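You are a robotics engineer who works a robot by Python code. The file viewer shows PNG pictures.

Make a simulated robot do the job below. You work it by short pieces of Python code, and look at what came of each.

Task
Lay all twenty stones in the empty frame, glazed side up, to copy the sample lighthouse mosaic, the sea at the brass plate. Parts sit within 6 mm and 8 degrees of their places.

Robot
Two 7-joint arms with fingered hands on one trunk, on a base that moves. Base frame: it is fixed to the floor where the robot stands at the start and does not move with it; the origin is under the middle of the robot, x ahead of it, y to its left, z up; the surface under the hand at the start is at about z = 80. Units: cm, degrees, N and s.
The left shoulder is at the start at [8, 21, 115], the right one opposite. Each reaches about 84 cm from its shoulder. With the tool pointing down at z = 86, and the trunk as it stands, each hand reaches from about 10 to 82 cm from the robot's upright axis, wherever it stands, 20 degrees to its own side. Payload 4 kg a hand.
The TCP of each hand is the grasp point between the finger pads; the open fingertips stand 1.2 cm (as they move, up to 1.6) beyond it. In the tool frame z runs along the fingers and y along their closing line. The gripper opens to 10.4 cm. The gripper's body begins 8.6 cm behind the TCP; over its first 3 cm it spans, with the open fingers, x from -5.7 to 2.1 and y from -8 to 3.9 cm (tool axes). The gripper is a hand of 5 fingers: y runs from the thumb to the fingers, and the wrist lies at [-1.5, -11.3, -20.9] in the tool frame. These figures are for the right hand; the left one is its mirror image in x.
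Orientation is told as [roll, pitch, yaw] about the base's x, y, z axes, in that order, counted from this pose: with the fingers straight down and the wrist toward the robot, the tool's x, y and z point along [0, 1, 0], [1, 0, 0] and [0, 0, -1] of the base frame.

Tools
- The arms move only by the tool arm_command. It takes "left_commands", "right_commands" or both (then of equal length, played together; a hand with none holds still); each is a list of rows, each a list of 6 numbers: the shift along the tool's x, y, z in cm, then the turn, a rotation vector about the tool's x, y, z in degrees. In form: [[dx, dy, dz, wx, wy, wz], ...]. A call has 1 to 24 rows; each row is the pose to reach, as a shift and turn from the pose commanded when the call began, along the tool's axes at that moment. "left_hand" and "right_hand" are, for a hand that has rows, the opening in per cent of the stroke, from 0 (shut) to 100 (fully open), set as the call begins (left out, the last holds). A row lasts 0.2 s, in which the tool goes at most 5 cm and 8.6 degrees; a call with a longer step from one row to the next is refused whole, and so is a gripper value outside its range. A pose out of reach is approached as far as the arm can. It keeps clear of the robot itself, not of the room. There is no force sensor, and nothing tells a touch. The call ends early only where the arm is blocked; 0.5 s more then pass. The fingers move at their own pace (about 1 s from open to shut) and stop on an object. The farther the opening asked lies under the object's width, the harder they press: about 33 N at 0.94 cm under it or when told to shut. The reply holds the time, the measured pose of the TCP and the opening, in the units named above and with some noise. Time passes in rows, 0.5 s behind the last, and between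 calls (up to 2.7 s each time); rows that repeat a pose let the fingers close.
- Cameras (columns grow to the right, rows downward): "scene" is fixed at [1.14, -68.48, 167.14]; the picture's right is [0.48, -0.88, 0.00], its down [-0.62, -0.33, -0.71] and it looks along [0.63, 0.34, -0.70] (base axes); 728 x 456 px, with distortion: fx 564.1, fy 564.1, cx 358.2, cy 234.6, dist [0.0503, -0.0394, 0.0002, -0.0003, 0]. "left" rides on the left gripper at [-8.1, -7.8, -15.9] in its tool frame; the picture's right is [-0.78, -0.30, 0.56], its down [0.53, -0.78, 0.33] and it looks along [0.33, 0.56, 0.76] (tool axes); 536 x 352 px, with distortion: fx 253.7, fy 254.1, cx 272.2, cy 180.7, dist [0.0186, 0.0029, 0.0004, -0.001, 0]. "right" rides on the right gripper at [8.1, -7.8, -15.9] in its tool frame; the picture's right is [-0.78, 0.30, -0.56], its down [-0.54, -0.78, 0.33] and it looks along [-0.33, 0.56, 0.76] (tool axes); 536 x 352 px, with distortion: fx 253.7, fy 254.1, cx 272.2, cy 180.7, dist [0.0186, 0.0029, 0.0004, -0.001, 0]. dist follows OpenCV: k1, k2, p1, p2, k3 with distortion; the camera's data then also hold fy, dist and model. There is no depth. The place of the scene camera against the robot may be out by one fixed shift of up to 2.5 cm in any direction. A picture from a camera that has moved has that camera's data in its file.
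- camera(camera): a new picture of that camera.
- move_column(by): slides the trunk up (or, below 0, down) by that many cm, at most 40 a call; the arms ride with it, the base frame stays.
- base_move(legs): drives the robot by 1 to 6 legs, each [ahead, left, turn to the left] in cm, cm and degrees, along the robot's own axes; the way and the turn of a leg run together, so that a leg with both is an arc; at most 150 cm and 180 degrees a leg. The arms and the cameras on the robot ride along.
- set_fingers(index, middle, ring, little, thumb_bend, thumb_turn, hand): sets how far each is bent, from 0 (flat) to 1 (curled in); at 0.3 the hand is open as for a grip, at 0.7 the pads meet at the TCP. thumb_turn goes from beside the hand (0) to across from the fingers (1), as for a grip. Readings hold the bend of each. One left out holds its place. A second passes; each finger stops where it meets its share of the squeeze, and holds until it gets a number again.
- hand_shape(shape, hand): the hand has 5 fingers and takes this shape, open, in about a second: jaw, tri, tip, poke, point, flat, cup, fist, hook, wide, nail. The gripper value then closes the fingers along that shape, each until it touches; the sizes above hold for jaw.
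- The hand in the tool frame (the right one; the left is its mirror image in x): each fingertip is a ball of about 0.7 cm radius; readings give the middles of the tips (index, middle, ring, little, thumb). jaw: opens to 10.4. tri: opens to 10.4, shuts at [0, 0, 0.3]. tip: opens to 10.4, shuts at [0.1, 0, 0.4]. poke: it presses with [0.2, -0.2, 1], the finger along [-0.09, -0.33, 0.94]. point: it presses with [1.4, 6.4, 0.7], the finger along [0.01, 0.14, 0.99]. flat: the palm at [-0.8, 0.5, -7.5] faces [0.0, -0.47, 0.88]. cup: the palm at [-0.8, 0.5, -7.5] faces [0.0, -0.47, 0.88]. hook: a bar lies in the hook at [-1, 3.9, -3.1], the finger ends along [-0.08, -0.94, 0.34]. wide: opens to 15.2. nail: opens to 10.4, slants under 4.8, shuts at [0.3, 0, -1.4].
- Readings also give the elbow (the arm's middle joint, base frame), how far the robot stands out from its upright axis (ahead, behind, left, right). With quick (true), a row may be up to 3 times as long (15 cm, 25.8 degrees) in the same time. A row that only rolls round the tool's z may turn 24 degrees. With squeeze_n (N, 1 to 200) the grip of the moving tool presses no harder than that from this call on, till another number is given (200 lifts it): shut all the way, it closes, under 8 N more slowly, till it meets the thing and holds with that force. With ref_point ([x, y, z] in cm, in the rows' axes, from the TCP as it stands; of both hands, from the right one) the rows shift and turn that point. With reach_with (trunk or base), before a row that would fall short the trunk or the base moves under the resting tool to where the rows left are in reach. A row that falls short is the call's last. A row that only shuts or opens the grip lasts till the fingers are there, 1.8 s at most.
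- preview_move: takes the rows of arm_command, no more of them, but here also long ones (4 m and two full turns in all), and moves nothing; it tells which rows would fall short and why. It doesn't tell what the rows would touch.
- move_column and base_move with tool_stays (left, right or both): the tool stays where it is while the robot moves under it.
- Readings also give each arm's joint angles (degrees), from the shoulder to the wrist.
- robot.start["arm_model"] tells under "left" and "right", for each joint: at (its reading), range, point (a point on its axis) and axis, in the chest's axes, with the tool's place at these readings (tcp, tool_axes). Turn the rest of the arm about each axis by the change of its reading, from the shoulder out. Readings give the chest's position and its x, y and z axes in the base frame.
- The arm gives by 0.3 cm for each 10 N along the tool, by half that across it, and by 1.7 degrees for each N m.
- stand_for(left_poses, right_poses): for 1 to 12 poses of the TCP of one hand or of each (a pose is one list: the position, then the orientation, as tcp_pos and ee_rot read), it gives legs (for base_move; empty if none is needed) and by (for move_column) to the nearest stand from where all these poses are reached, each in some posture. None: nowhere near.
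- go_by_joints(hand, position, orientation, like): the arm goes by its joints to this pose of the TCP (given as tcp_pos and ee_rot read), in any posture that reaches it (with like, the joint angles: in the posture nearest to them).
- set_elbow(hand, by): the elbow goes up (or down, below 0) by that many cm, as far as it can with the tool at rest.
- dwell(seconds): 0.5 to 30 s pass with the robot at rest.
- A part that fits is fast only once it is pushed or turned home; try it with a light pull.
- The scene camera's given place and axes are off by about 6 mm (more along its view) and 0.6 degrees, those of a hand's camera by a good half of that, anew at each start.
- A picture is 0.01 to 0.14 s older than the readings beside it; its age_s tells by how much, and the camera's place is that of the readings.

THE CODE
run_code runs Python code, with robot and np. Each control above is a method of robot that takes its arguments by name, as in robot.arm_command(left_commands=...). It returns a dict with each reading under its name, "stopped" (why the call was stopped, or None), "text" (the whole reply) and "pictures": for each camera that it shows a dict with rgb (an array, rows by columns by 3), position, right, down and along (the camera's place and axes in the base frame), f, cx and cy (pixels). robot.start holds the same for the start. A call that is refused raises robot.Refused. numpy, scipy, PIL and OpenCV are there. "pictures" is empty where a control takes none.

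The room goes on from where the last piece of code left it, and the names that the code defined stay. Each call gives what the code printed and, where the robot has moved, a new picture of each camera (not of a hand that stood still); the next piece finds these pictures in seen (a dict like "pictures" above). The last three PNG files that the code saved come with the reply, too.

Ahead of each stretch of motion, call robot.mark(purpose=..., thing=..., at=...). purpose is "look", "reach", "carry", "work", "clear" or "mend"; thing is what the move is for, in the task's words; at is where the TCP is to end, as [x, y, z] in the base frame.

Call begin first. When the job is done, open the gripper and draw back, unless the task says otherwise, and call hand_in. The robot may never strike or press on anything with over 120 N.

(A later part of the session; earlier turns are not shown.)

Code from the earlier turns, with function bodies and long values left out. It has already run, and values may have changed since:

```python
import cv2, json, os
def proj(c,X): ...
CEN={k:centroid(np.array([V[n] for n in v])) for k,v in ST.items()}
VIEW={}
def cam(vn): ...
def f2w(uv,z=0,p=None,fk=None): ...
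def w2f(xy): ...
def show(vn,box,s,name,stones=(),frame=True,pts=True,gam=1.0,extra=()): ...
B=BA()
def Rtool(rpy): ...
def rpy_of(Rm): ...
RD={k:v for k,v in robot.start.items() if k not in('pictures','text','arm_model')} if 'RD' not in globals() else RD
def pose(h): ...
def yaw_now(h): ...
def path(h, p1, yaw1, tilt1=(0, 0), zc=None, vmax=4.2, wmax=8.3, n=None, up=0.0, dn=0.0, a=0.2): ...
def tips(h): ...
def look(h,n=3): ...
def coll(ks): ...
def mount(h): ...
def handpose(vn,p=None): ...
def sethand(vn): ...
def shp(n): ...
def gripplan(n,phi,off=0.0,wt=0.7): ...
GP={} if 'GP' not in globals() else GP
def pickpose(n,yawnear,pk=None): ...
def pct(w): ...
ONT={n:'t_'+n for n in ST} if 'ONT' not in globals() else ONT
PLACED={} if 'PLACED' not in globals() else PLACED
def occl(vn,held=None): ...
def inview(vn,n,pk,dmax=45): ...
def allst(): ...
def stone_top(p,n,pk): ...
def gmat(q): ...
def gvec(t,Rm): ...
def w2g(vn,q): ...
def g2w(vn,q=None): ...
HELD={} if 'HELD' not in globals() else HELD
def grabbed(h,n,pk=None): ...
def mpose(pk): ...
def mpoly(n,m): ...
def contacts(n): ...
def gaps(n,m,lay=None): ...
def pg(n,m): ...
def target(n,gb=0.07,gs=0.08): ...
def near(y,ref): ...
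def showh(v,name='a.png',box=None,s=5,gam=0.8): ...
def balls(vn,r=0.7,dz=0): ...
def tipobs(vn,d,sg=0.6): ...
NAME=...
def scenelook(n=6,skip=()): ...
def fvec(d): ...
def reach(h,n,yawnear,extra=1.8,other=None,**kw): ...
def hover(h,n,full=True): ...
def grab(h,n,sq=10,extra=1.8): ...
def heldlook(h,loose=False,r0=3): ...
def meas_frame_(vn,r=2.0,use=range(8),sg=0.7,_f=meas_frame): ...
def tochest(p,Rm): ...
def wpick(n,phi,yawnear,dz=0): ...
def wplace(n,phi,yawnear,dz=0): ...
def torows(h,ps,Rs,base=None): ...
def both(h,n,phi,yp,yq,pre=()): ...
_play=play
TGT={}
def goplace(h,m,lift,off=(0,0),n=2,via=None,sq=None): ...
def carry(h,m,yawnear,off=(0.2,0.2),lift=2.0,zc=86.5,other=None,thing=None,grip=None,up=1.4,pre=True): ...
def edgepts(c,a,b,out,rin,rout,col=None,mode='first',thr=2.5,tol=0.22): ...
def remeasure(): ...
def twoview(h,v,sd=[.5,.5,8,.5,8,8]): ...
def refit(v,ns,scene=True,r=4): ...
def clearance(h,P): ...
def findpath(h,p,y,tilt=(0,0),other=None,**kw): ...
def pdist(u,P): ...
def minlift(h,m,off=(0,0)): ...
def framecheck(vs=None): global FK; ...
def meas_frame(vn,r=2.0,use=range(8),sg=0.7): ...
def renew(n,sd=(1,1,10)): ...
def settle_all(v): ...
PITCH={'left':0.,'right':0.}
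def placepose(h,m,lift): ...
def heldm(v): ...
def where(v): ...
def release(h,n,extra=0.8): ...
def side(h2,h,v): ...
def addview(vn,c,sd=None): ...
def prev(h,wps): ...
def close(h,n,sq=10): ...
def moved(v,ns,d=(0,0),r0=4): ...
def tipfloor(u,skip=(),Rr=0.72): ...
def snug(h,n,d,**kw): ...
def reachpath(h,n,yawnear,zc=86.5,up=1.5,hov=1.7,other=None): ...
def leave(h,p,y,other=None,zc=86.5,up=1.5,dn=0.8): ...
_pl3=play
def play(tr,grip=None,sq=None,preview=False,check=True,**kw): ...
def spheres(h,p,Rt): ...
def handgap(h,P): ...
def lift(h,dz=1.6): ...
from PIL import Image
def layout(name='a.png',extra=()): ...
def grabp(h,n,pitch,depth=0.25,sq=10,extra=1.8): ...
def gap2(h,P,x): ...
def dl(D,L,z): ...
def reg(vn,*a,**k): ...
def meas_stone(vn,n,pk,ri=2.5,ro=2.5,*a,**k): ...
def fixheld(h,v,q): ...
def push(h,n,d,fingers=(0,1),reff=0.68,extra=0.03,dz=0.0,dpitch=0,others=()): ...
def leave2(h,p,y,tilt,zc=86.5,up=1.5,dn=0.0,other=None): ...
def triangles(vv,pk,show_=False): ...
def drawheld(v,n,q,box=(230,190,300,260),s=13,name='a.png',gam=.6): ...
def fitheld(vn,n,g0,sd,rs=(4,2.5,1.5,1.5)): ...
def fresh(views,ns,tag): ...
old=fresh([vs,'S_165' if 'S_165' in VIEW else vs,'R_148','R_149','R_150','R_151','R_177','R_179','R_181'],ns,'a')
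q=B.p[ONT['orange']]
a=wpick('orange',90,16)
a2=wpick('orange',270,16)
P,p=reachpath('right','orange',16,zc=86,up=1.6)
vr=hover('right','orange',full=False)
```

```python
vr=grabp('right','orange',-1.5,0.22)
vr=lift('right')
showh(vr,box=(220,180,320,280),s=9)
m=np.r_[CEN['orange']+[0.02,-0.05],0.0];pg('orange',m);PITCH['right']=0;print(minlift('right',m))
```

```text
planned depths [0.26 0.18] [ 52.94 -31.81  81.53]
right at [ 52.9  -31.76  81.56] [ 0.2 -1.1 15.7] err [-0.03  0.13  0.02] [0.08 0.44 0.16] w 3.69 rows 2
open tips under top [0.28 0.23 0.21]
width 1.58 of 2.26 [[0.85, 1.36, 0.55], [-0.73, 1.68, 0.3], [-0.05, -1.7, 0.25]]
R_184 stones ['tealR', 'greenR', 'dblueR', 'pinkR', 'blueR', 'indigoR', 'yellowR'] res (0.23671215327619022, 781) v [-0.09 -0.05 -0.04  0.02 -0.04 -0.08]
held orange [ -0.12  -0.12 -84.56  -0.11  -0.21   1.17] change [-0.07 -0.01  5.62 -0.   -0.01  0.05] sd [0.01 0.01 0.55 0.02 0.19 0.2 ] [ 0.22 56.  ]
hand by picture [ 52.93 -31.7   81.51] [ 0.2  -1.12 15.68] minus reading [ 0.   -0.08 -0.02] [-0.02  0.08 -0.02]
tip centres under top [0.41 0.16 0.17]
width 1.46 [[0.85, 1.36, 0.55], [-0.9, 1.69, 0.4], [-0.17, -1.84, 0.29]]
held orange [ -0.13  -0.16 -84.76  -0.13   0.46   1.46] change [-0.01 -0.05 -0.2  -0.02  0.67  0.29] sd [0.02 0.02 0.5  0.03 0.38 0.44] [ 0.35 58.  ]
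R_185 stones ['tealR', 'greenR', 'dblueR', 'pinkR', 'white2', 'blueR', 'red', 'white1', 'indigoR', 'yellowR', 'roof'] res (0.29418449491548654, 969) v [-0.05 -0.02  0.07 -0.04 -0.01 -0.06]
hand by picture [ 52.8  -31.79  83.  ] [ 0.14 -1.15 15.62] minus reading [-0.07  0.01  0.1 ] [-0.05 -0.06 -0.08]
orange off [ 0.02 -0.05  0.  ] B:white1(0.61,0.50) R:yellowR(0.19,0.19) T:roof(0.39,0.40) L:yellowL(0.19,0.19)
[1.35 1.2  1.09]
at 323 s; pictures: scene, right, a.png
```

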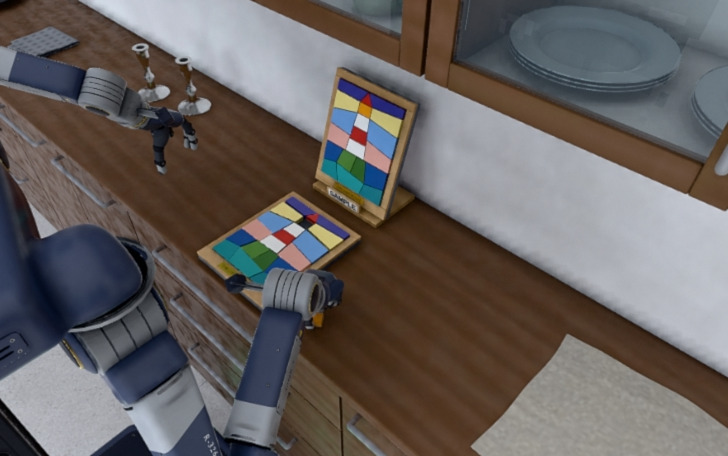

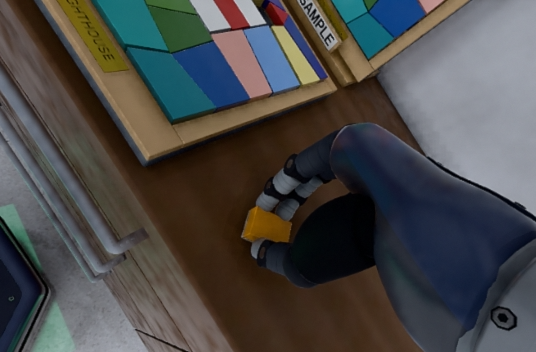

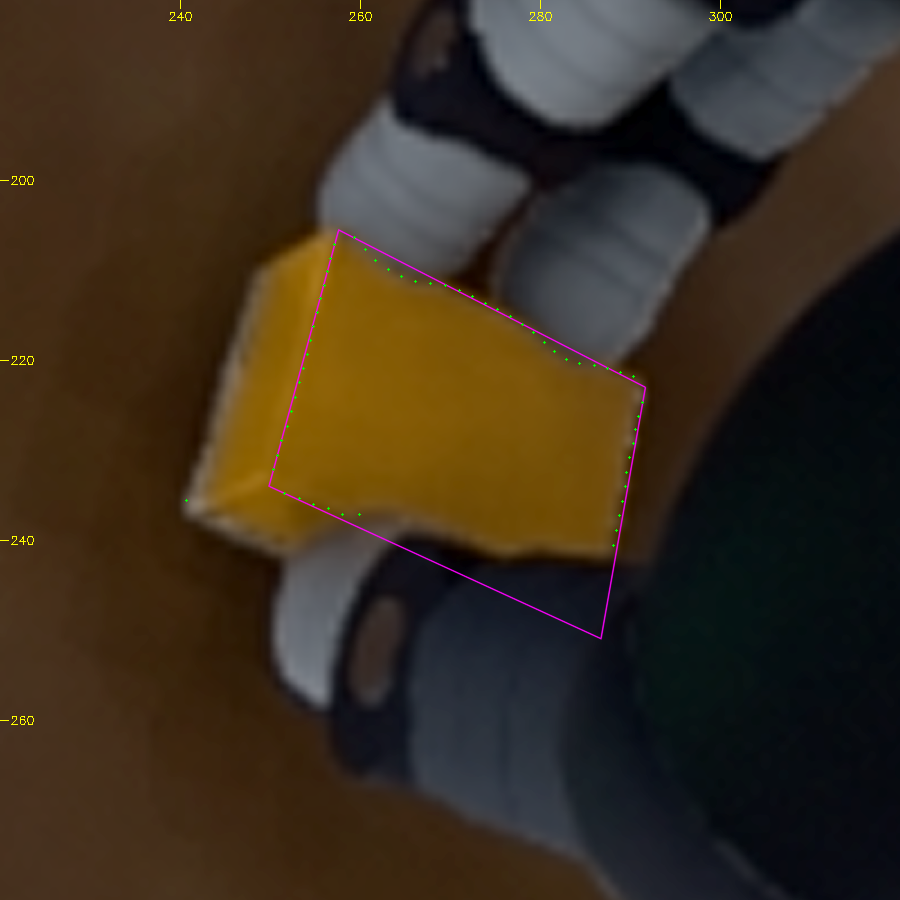

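```python
p,e=placepose('right',m,2.0);P=findpath('right',p,near(e[2],-14),e[:2],zc=86,up=0,dn=0.8,vmax=3.6,a=0.25);print(len(P),handgap('right',P),[(round(w2f(x[:3])[0],1),round(x[2],1)) for x in P])
vr=carry('right',m,-14,off=(0,0),lift=2.05,zc=86,up=0,pre=False)
showh(vr,box=(210,170,330,290),s=8)
```

```text
path variant 1 0 clearance (np.float64(7.6), 'fingers/sample')
10 (6.7, 8, 2, 2) [(np.float64(27.2), np.float64(84.0)), (np.float64(25.8), np.float64(85.4)), (np.float64(23.3), np.float64(86.0)), (np.float64(20.7), np.float64(86.0)), (np.float64(18.1), np.float64(86.0)), (np.float64(15.6), np.float64(86.0)), (np.float64(13.0), np.float64(86.0)), (np.float64(10.4), np.float64(85.8)), (np.float64(8.6), np.float64(85.6)), (np.float64(8.2), np.float64(84.7))]
path variant 1 0 clearance (np.float64(7.6), 'fingers/sample')
right at [ 73.82 -16.43  84.76] [  0.1  -0.2 -19.2] err [ 0.17  0.41 -0.01] [ 0.03 -0.22  0.45] w 1.49 rows 10
held orange [ -0.14  -0.16 -85.24  -0.12   0.09   1.32] change [-0.01  0.01 -0.48 -0.01  0.3   0.16] sd [0.02 0.02 0.55 0.03 0.41 0.45] [ 0.39 56.  ]
R_186 stones ['blueL', 'blueR', 'red', 'white1', 'indigoL', 'yellowL'] res (0.20383002977103928, 889) v [-0.03 -0.02 -0.06  0.03  0.05 -0.07]
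hand by picture [ 73.79 -16.41  84.87] [  0.14  -0.24 -19.28] minus reading [-0.03  0.02  0.11] [ 0.02 -0.05 -0.08]
orange off [-0.44 -0.05 -0.11] B:white1(0.63,0.51) R:yellowR(0.65,0.65) T:roof(0.40,0.40) L:yellowL(-0.26,-0.27)
  underside corners over floor [2.18 2.16 2.12 2.14] tips over their floor [np.float64(0.8), np.float64(1.0), np.float64(1.05)]
at 326 s; pictures: scene, right, a.png
```

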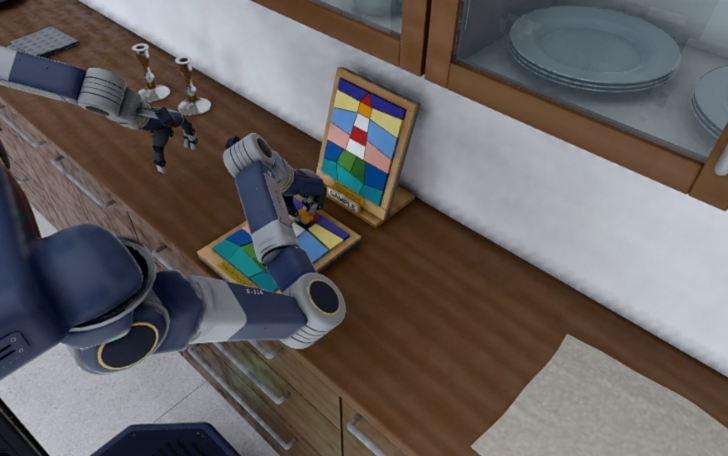

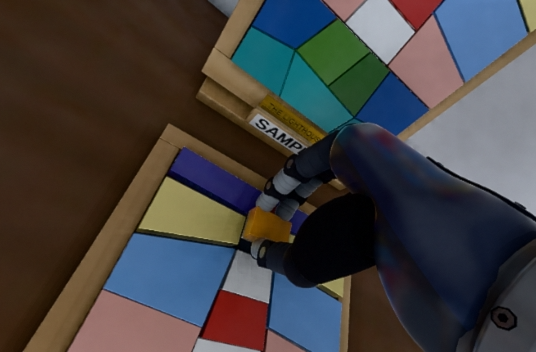

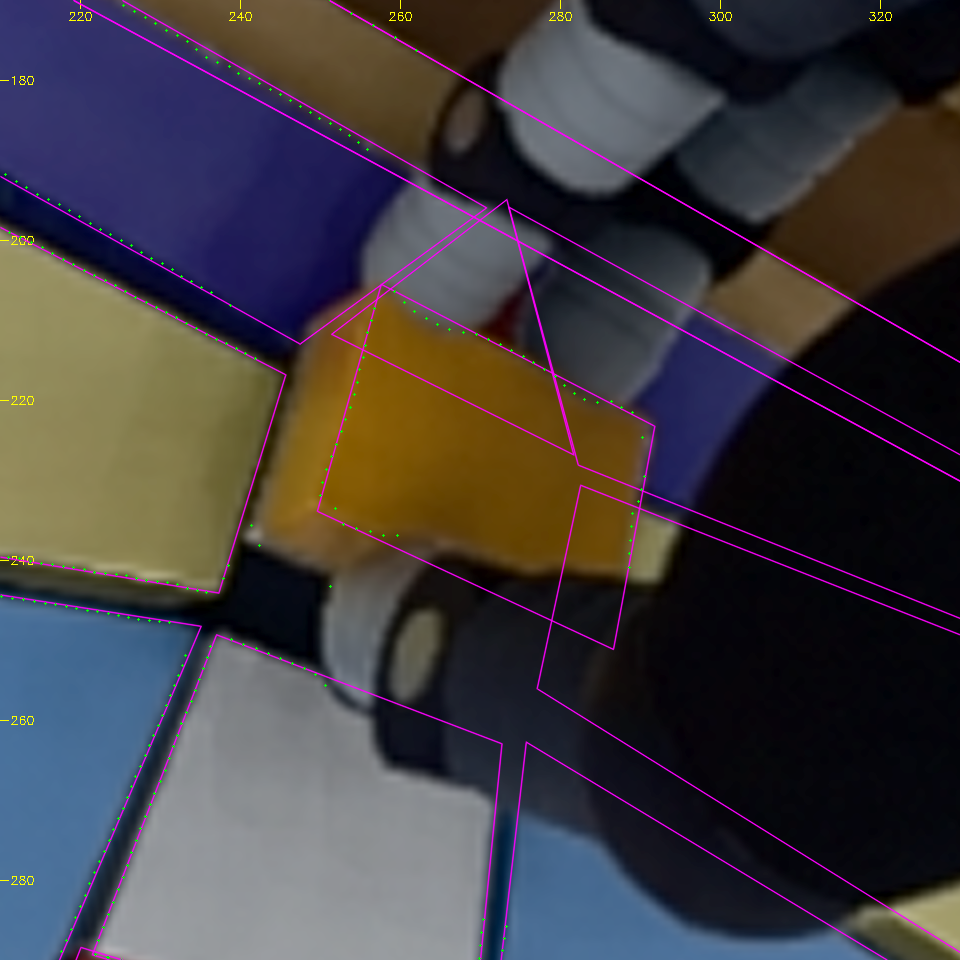

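```python
vr=goplace('right',m,1.65,off=(0,0),n=2)
showh(vr,box=(210,170,330,290),s=8)
```

```text
right at [ 73.56 -16.78  84.3 ] [ -0.3   0.1 -19. ] err [-0.15 -0.08 -0.1 ] [-0.25  0.19  0.17] w 1.36 rows 2
held orange [ -0.16  -0.03 -85.91  -0.12  -0.17   1.47] change [-0.03  0.13 -0.67 -0.01  0.04  0.3 ] sd [0.02 0.02 0.55 0.03 0.41 0.45] [ 0.61 57.  ]
R_187 stones ['pinkL', 'blueL', 'blueR', 'red', 'white1', 'indigoL', 'yellowL'] res (0.21943919445099191, 1063) v [-0.03 -0.07 -0.01  0.07  0.03  0.04]
hand by picture [ 73.61 -16.82  84.31] [ -0.33   0.12 -19.15] minus reading [ 0.05 -0.04  0.01] [-0.02  0.03 -0.15]
orange off [-0.11 -0.15 -0.66] B:white1(0.53,0.39) R:yellowR(0.33,0.31) T:roof(0.52,0.49) L:yellowL(0.08,0.04)
  underside corners over floor [1.62 1.64 1.58 1.56] tips over their floor [np.float64(0.23), np.float64(0.44), np.float64(0.33)]
at 327 s; pictures: scene, right, a.png
```

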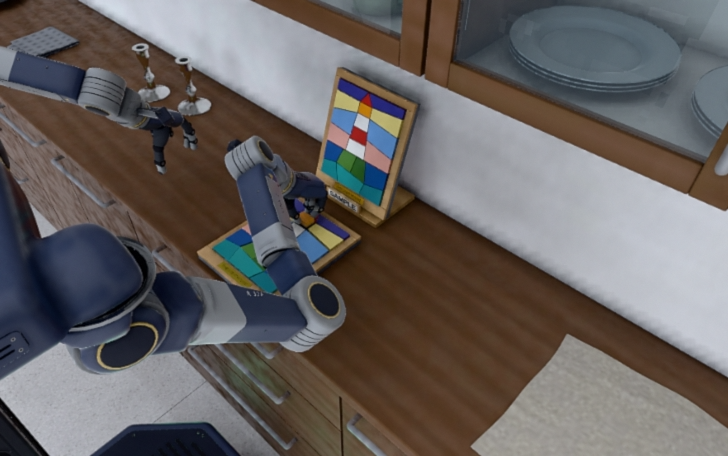

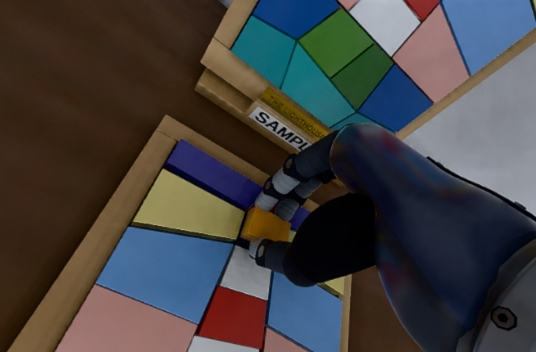

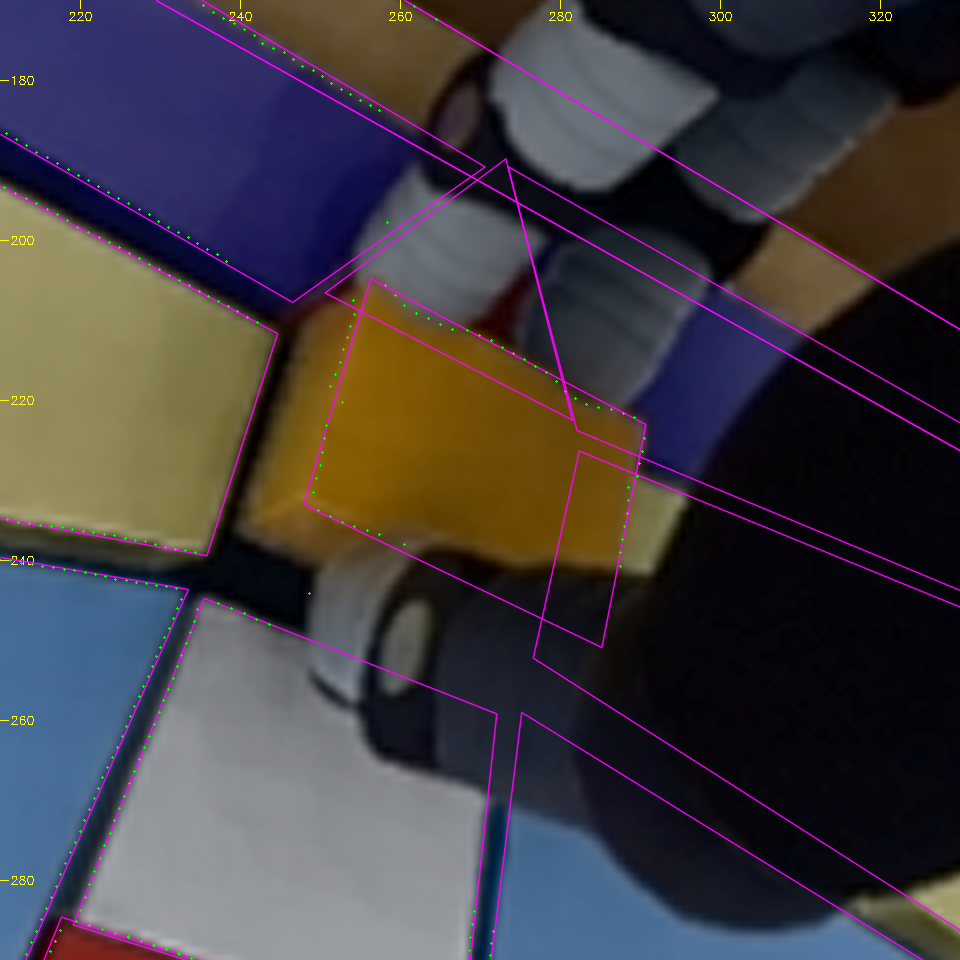

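```python
vr=goplace('right',m,1.2,off=(0.0,0.02),via=[((0.02,0.03),1.55)],sq=7)
showh(vr,box=(210,170,330,290),s=8)
```

```text
right at [ 73.83 -17.02  83.93] [  0.    0.  -18.6] err [ 0.17 -0.05  0.02] [ 0.   0.  -0.1] w 1.48 rows 2
held orange [ -0.18  -0.01 -84.88  -0.11  -0.69   1.3 ] change [-0.02  0.02  1.02  0.   -0.48  0.13] sd [0.02 0.02 0.51 0.03 0.4  0.44] [ 0.31 60.  ]
R_188 stones ['blueL', 'blueR', 'red', 'white1', 'indigoL', 'yellowL'] res (0.21256033728334775, 932) v [ 0.06  0.   -0.1   0.    0.06  0.08]
hand by picture [ 73.69 -17.05  83.91] [ -0.05  -0.2  -18.63] minus reading [-0.14 -0.03 -0.02] [-0.11 -0.17 -0.03]
orange off [ 0.07 -0.03  0.89] B:white1(0.61,0.55) R:yellowR(0.12,0.16) T:roof(0.34,0.40) L:yellowL(0.23,0.26)
  underside corners over floor [1.21 1.25 1.2  1.16] tips over their floor [np.float64(-0.04), np.float64(0.06), np.float64(0.15)]
at 328 s; pictures: scene, right, a.png
```

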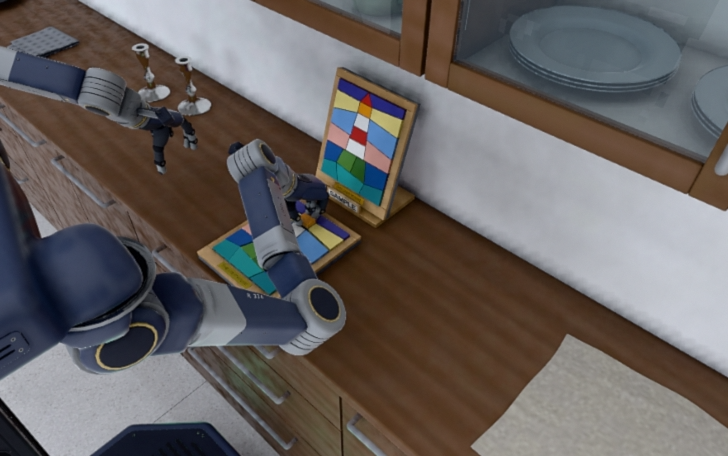

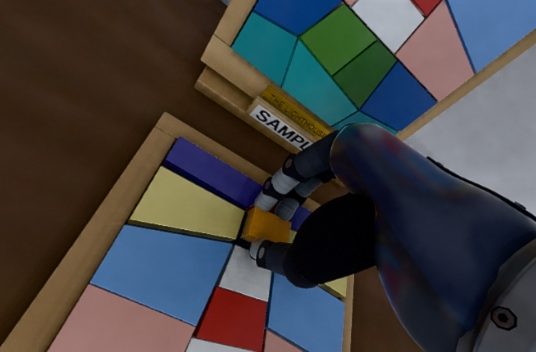

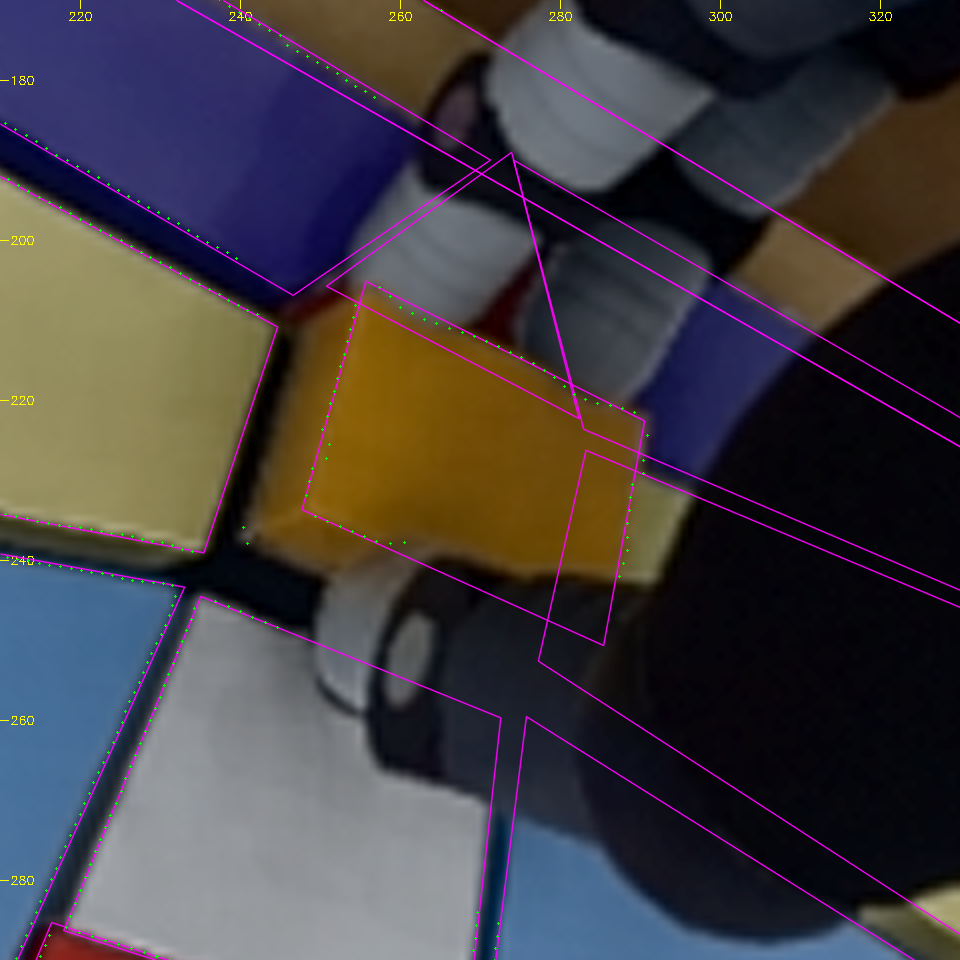

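```python
q=HELD['right'][1].copy();drawheld(vr,'orange',q,box=(230,190,300,260),s=13,name='a.png')
vs=look('scene',8);X,up=stone_top(B.p,'orange','g_'+vr);Xb=X-1.3*up;c=cam(vs);u0=proj(c,X.mean(0));box=(int(u0[0]-20),int(u0[1]-16),int(u0[0]+20),int(u0[1]+20));s=26
im=VIEW[vs]['rgb'].astype(float)[box[1]:box[3],box[0]:box[2]];im=(255*np.clip(im/255,0,1)**.7).astype(np.uint8);im=cv2.resize(im,None,fx=s,fy=s,interpolation=cv2.INTER_CUBIC)
T=lambda Y:np.int32(np.round((np.array([proj(c,x) for x in Y])-box[:2]+.5)*s))
cv2.polylines(im,[T(X)],True,(255,0,255),1);cv2.polylines(im,[T(Xb)],True,(0,255,255),1);cv2.polylines(im,[T(stone_top(B.p,'yellowR',PLACED['yellowR'])[0])],True,(0,255,0),1);Image.fromarray(im).save('b.png')
```

```text
at 328 s; pictures: a.png, b.png
```

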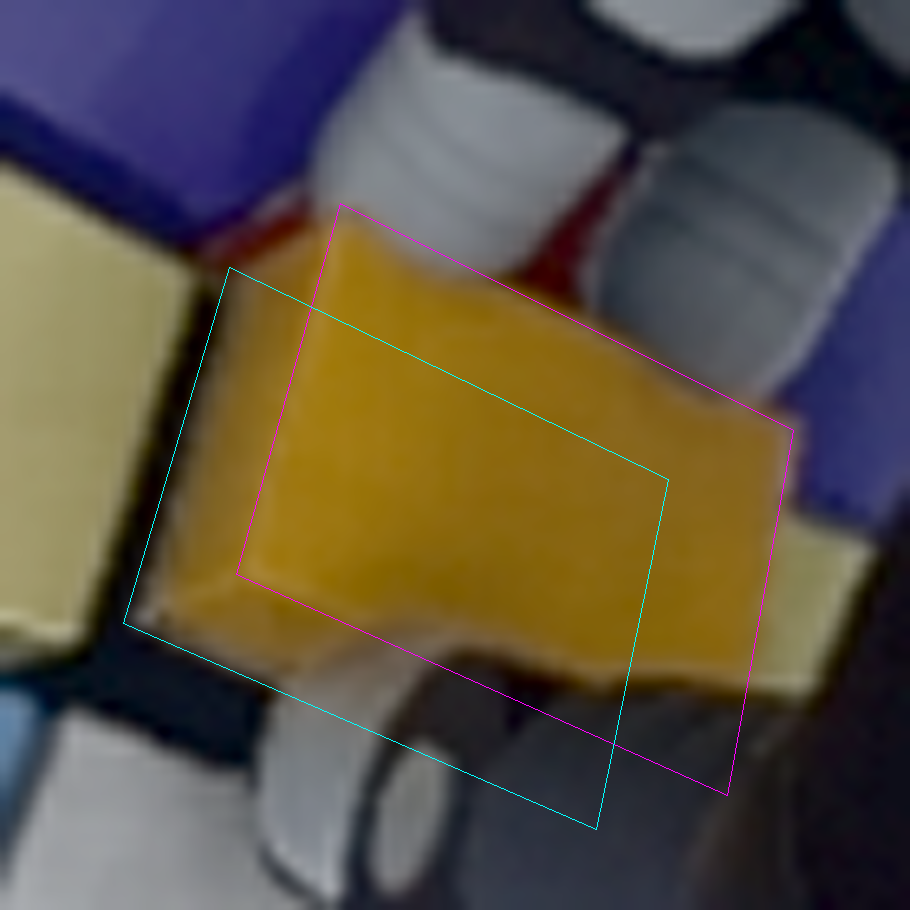

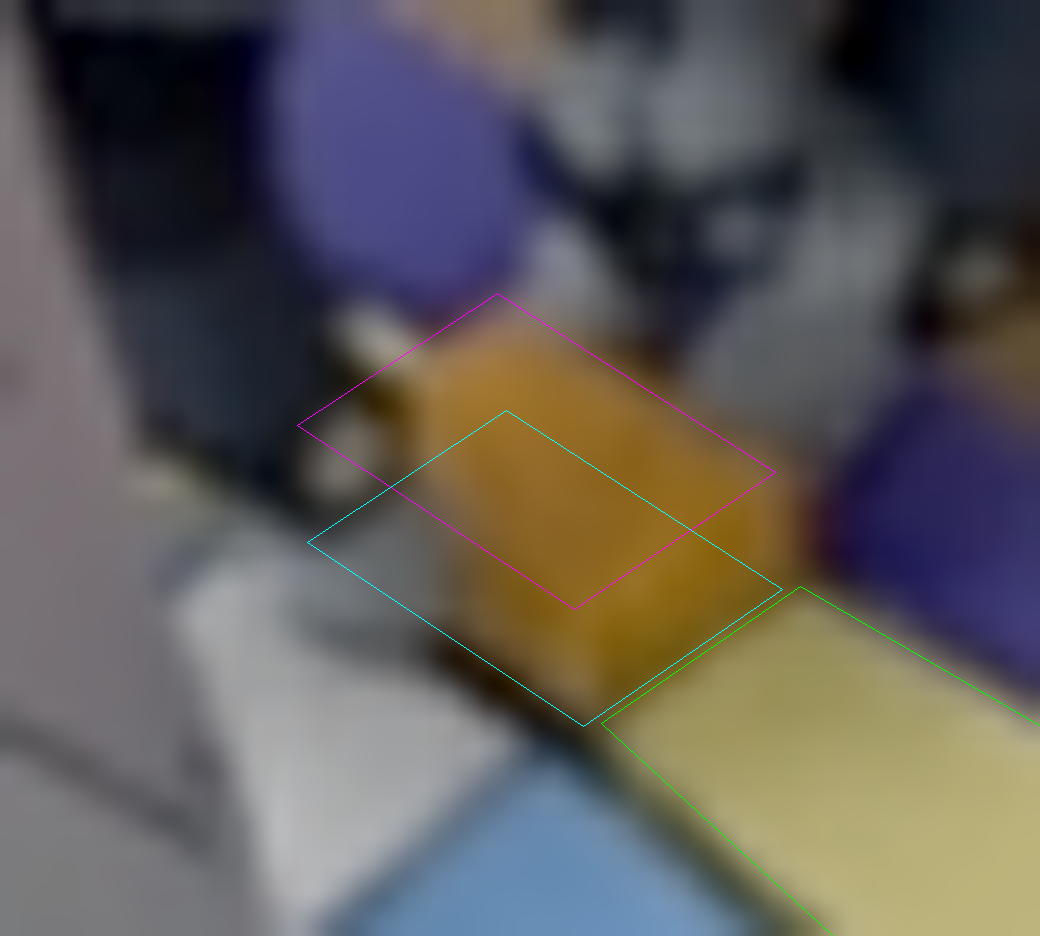

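```python
p0=pose('right')[0];e=np.r_[RD['right_ee_rot'][:2],yaw_now('right')];TGT.pop('right',None)
play({'right':np.array([np.r_[p0+np.r_[fvec((-0.12,0)),-0.03],e],np.r_[p0+np.r_[fvec((-0.11,0)),-0.16],e]])})
vr=heldlook('right');where(vr)
drawheld(vr,'orange',HELD['right'][1].copy(),box=(230,190,300,260),s=13,name='a.png')
```

```text
right at [ 73.81 -17.04  83.83] [  0.1  -0.4 -18.6] err [ 0.09 -0.1   0.08] [ 0.08 -0.24  0.03] w 1.46 rows 2
held orange [ -0.16  -0.03 -85.56  -0.12  -0.16   1.46] change [ 0.02 -0.02 -0.68 -0.01  0.05  0.29] sd [0.02 0.02 0.49 0.03 0.4  0.44] [ 0.25 56.  ]
R_190 stones ['pinkL', 'blueL', 'blueR', 'red', 'white1', 'indigoL', 'yellowL'] res (0.2154716881585685, 1055) v [ 0.01 -0.    0.04  0.04  0.05  0.07]
hand by picture [ 73.7  -16.91  83.87] [  0.06  -0.26 -18.64] minus reading [-0.11  0.13  0.04] [ 0.01  0.14 -0.04]
orange off [-0.05 -0.04  0.21] B:white1(0.62,0.53) R:yellowR(0.26,0.27) T:roof(0.37,0.39) L:yellowL(0.12,0.12)
  underside corners over floor [1.18 1.18 1.13 1.13] tips over their floor [np.float64(-0.17), np.float64(-0.01), np.float64(0.1)]
at 328 s; pictures: scene, a.png
```

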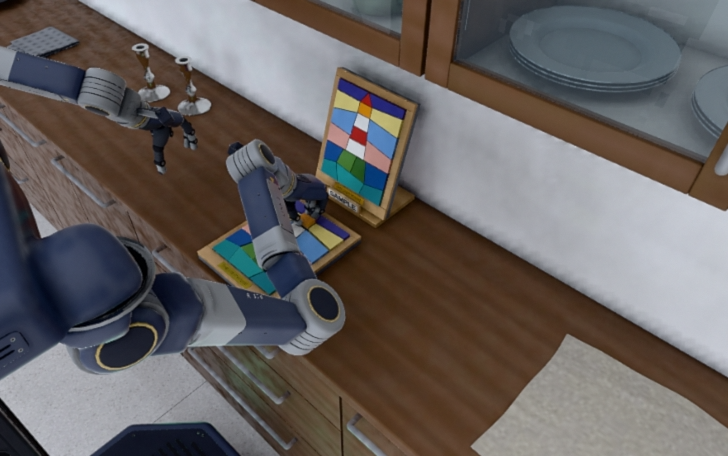

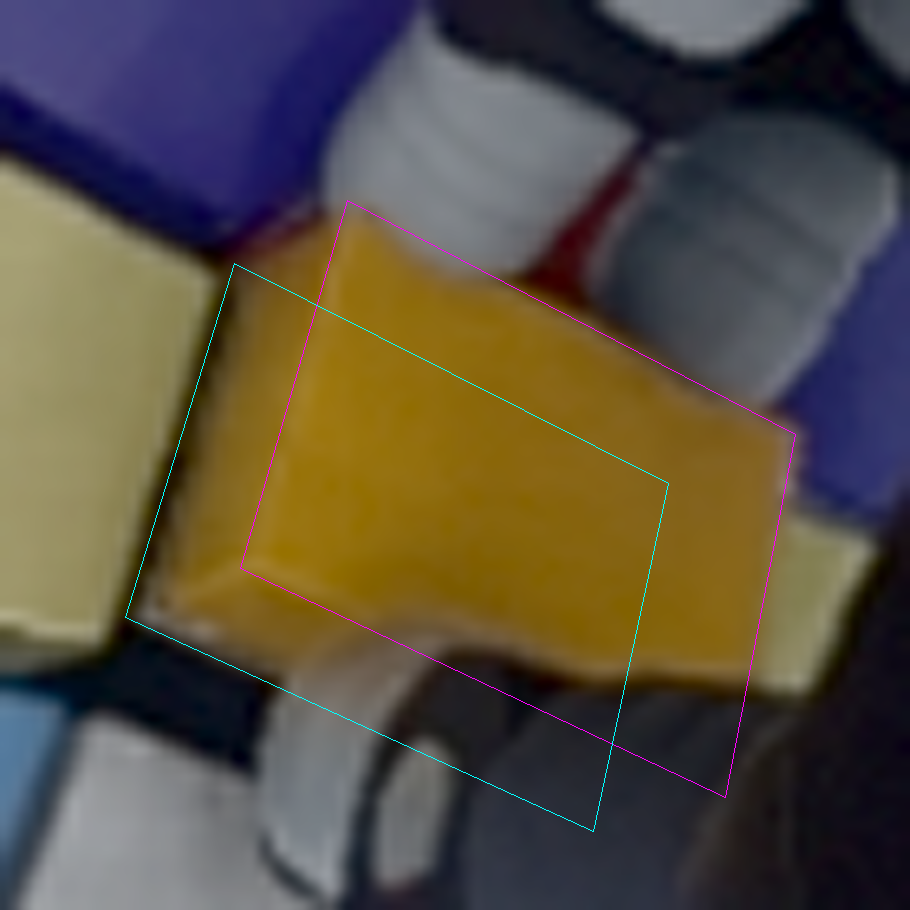

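```python
vr=release('right','orange',extra=0.4)
print(RD['right_grip_width'],np.array(RD['right_fingertips'])[[0,1,4]].tolist())
show(vr,(210,175,310,275),10,'a.png',allst(),gam=.6)
```

```text
R_191 stones ['pinkL', 'blueL', 'blueR', 'red', 'white1', 'indigoL', 'yellowL', 'yellowR', 'orange'] res (0.23539543827923726, 1163) v [-0.07 -0.03 -0.03  0.   -0.03  0.08]
hand by picture [ 73.66 -16.95  83.78] [ -0.01  -0.16 -18.67] minus reading [-0.02 -0.03 -0.06] [-0.15 -0.12 -0.07]
orange off [-0.12  0.06  1.17] B:white1(0.69,0.65) R:yellowR(0.31,0.35) T:roof(0.25,0.32) L:yellowL(0.03,0.07)
3.06 [[0.78, 2.01, 0.43], [-0.75, 1.91, 0.43], [-0.03, -2.27, 0.35]]
at 330 s; pictures: scene, right, a.png
```

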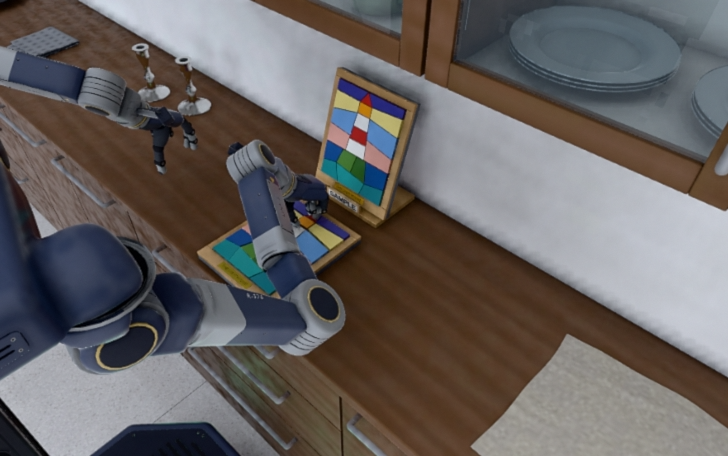

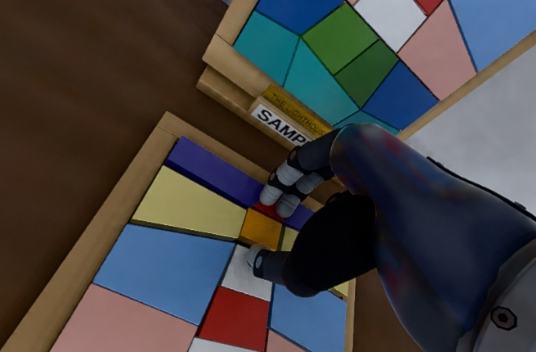

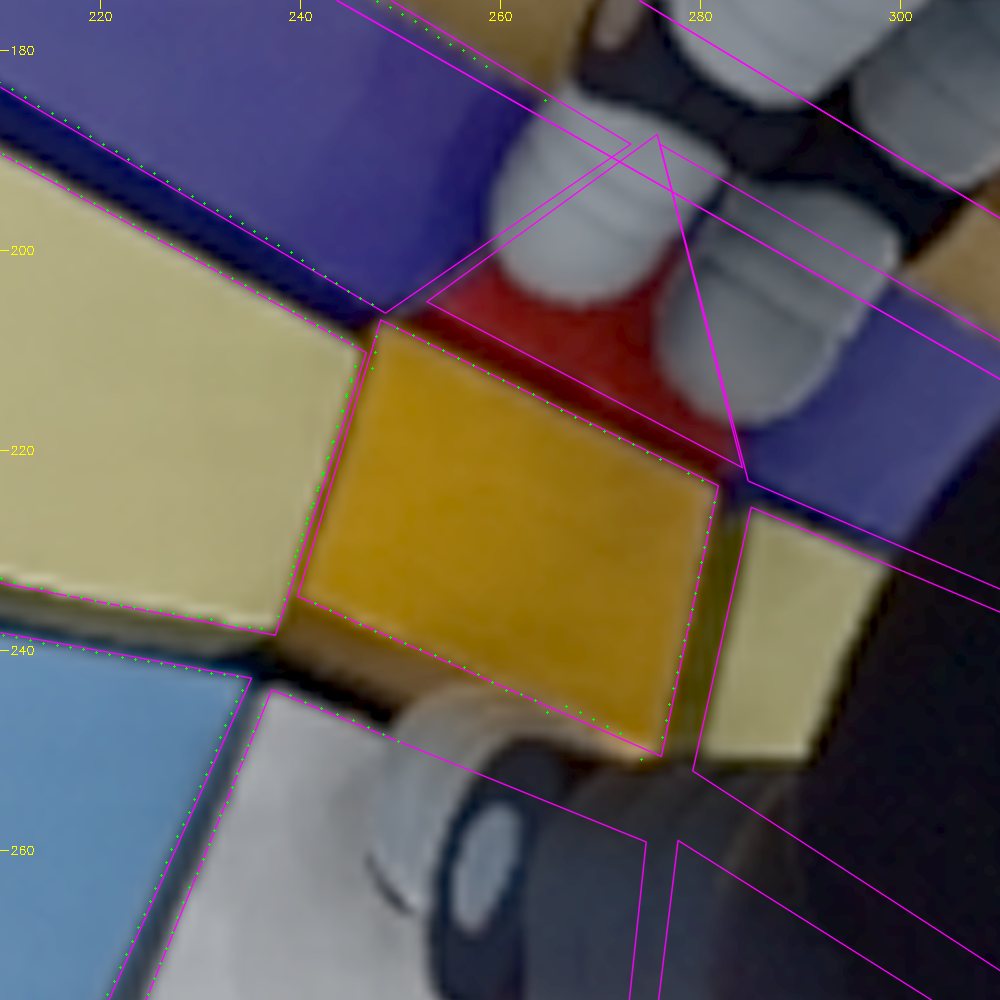

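```python
import inspect
print(pose('right')[0],rpy_of(pose('right')[1]),yaw_now('right'))
print(np.round([np.r_[w2f(t)[:2],t[2]] for t in tips('right')],2))
print({k:v for k,v in RD.items() if 'right' in k})
for n in PLACED: print(n,CEN[n].round(2),(mpose(PLACED[n])[:2]-CEN[n]).round(2),round(mpose(PLACED[n])[2],1))
from PIL import Image
r=robot.camera(camera='right');Image.fromarray(r['pictures']['right']['rgb']).resize((1072,704),Image.LANCZOS).save('/tmp/r.png')
r=robot.camera(camera='scene');Image.fromarray(r['pictures']['scene']['rgb']).resize((1456,912),Image.LANCZOS).save('/tmp/s.png')
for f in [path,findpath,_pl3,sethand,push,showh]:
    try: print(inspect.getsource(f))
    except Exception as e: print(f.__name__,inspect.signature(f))
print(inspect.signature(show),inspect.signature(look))
```

```text
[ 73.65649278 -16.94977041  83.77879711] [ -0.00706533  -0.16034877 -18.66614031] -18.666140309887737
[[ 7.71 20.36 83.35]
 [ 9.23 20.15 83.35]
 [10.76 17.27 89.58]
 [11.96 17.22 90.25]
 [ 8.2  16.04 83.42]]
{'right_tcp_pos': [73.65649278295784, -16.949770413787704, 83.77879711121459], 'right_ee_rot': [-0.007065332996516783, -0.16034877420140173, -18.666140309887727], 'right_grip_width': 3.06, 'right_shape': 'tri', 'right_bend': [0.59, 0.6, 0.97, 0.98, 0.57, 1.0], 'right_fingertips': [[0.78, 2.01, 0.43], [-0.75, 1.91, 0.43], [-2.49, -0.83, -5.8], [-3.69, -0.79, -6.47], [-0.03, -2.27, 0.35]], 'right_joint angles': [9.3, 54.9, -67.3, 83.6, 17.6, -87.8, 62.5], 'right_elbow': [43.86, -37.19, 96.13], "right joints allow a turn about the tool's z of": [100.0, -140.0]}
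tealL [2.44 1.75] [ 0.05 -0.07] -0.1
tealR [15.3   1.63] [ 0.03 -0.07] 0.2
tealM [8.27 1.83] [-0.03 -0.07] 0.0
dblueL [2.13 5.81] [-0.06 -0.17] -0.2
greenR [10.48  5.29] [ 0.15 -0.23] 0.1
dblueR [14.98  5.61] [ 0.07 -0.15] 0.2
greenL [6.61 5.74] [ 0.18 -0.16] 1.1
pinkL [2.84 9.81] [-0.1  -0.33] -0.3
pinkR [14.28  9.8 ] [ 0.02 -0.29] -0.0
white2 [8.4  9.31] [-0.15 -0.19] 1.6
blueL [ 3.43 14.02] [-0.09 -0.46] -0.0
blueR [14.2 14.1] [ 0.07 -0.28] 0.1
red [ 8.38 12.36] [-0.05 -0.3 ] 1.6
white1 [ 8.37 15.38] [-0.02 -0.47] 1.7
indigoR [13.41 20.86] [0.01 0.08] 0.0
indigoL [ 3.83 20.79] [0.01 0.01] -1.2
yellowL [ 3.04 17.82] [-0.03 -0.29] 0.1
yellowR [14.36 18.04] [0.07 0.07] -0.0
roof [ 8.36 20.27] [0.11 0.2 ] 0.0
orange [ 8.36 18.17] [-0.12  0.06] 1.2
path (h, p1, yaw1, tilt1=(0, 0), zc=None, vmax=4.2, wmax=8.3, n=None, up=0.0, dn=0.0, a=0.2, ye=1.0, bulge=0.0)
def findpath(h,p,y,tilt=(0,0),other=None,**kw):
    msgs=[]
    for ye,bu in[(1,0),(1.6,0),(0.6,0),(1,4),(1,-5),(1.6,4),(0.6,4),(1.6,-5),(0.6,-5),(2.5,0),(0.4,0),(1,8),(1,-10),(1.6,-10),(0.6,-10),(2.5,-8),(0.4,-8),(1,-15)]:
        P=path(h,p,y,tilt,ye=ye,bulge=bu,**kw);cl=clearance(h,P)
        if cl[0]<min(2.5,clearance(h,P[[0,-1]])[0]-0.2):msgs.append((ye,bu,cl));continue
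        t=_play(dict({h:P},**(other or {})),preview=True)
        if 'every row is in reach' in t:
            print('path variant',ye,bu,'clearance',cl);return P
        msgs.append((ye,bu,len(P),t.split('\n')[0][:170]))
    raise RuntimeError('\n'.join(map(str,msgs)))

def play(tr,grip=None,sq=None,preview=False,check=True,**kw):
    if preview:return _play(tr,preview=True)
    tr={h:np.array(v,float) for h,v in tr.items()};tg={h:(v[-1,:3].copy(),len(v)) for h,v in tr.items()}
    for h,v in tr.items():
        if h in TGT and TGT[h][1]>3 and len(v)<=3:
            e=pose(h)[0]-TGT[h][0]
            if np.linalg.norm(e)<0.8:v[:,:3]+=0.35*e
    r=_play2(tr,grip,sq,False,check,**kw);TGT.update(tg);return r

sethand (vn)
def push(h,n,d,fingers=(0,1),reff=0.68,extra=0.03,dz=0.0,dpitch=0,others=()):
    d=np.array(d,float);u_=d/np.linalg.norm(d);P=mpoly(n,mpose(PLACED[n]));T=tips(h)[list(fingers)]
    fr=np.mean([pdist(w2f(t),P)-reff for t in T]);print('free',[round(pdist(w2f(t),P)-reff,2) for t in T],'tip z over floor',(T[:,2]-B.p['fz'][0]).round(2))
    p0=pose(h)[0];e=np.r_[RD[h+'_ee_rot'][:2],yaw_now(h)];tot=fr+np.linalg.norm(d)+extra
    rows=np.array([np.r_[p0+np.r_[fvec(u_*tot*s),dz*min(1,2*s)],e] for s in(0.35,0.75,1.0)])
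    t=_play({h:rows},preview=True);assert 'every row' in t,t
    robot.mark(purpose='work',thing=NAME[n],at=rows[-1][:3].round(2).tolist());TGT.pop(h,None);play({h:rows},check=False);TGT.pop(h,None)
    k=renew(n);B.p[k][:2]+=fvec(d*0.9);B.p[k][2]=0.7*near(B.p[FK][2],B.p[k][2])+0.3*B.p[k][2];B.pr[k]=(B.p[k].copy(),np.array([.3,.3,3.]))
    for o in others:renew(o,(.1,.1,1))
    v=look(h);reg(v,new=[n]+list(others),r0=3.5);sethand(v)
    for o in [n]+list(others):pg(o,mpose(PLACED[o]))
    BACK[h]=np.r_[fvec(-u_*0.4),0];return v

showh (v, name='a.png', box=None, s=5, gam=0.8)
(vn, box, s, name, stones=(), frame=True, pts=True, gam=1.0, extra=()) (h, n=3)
at 330 s; pictures: r.png, s.png
```

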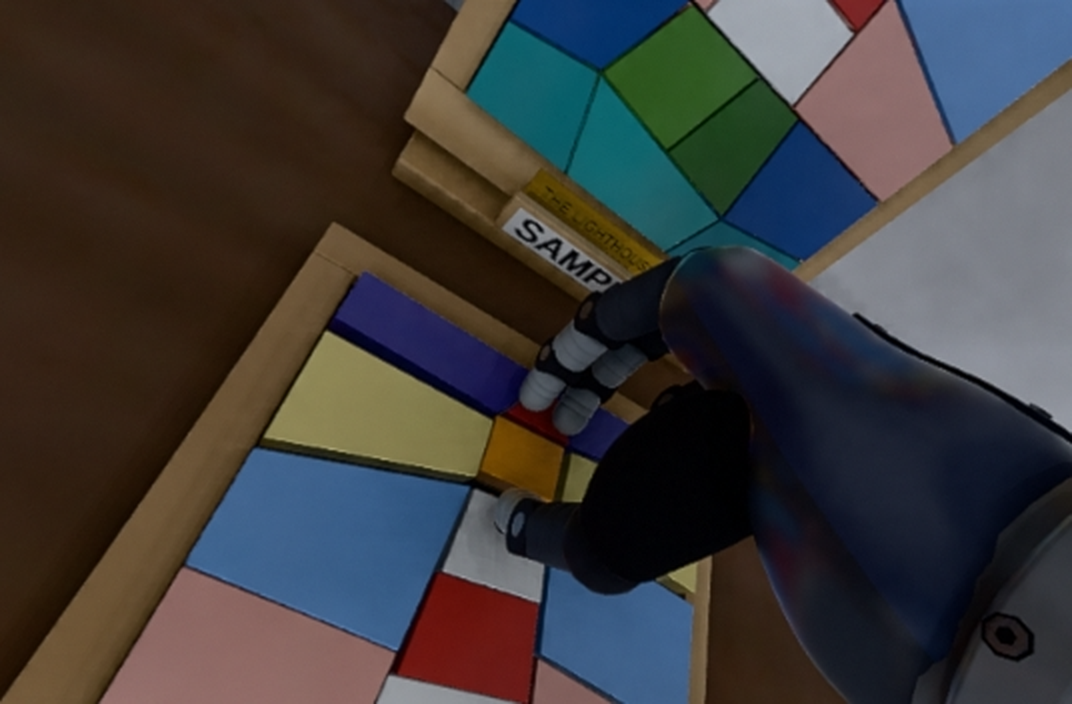

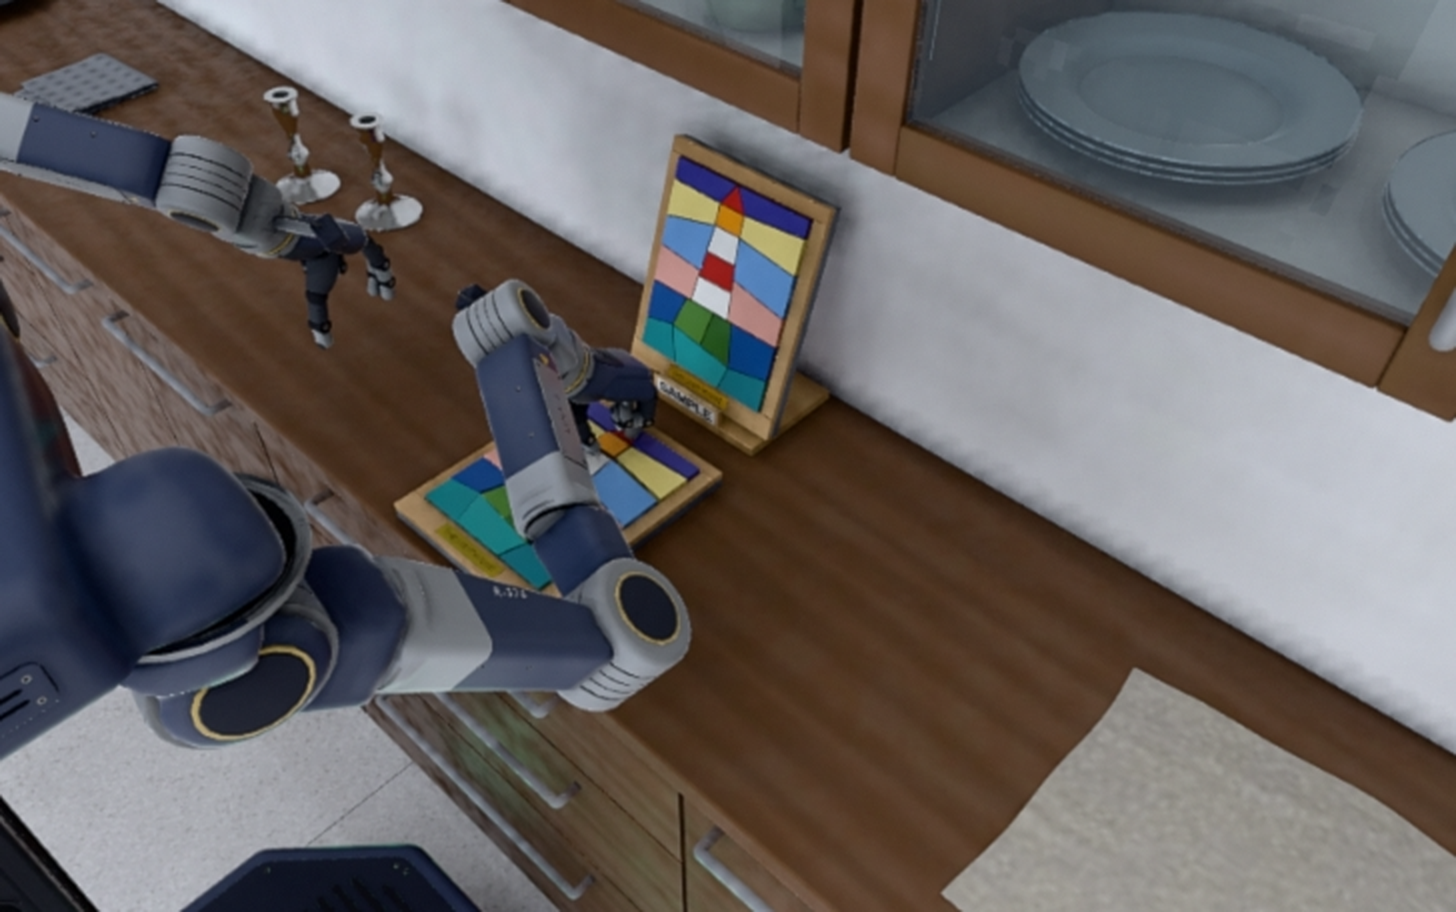

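```python
def trow(uv,z,e):
    th=np.array(RD['right_fingertips'][4]);return np.r_[f2w(uv,z)-Rtool(e)@th,e]
y0=yaw_now('right');print(B.p['fz'], f2w([8.2,16.04],83.42), tips('right')[4])
rows=np.array([trow([8.25,15.7],83.7,[0,-4,y0]),trow([8.33,15.1],83.8,[0,-8,y0]),trow([8.35,14.85],83.7,[0,-9,y0])])
print(rows.round(2));print(_play({'right':rows},preview=True)[:300],clearance('right',rows))
test=np.array([trow([6,14],84.5,[0,-9,y0]),trow([3.4,13.4],83.3,[0,-9,y0])]);print(_play({'right':np.r_[rows,test]},preview=True)[:300],clearance('right',test))
print(mpoly('white1',mpose(PLACED['white1'])).round(2),mpoly('blueL',mpose(PLACED['blueL'])).round(2))
```

```text
[81.29584146] [ 71.5007288  -16.25453739  83.42      ] [ 71.49721672 -16.25202894  83.42244934]
[[ 73.29 -16.91  84.21   0.    -4.   -18.67]
 [ 72.65 -16.82  84.46   0.    -8.   -18.67]
 [ 72.39 -16.78  84.4    0.    -9.   -18.67]]
every row is in reach
right fingertips at the last pose, as now bent (base frame): [[74.7, -16.8, 84.4], [74.0, -18.2, 84.4], [70.1, -18.7, 90.1], [69.5, -19.8, 90.7], [70.3, -16.1, 83.8]] (np.float64(8.1), 'fingers/sample')
every row is in reach
right fingertips at the last pose, as now bent (base frame): [[74.5, -11.6, 84.0], [73.9, -13.1, 84.0], [69.9, -13.6, 89.7], [69.3, -14.6, 90.3], [70.1, -11.0, 83.4]] (np.float64(10.6), 'fingers/sample')
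[[ 6.55 13.52]
 [10.48 13.64]
 [10.08 16.5 ]
 [ 6.79 16.41]] [[-0.04 11.77]
 [ 6.04 11.17]
 [ 6.62 16.42]
 [-0.03 14.96]]
at 330 s; pictures: scene
```

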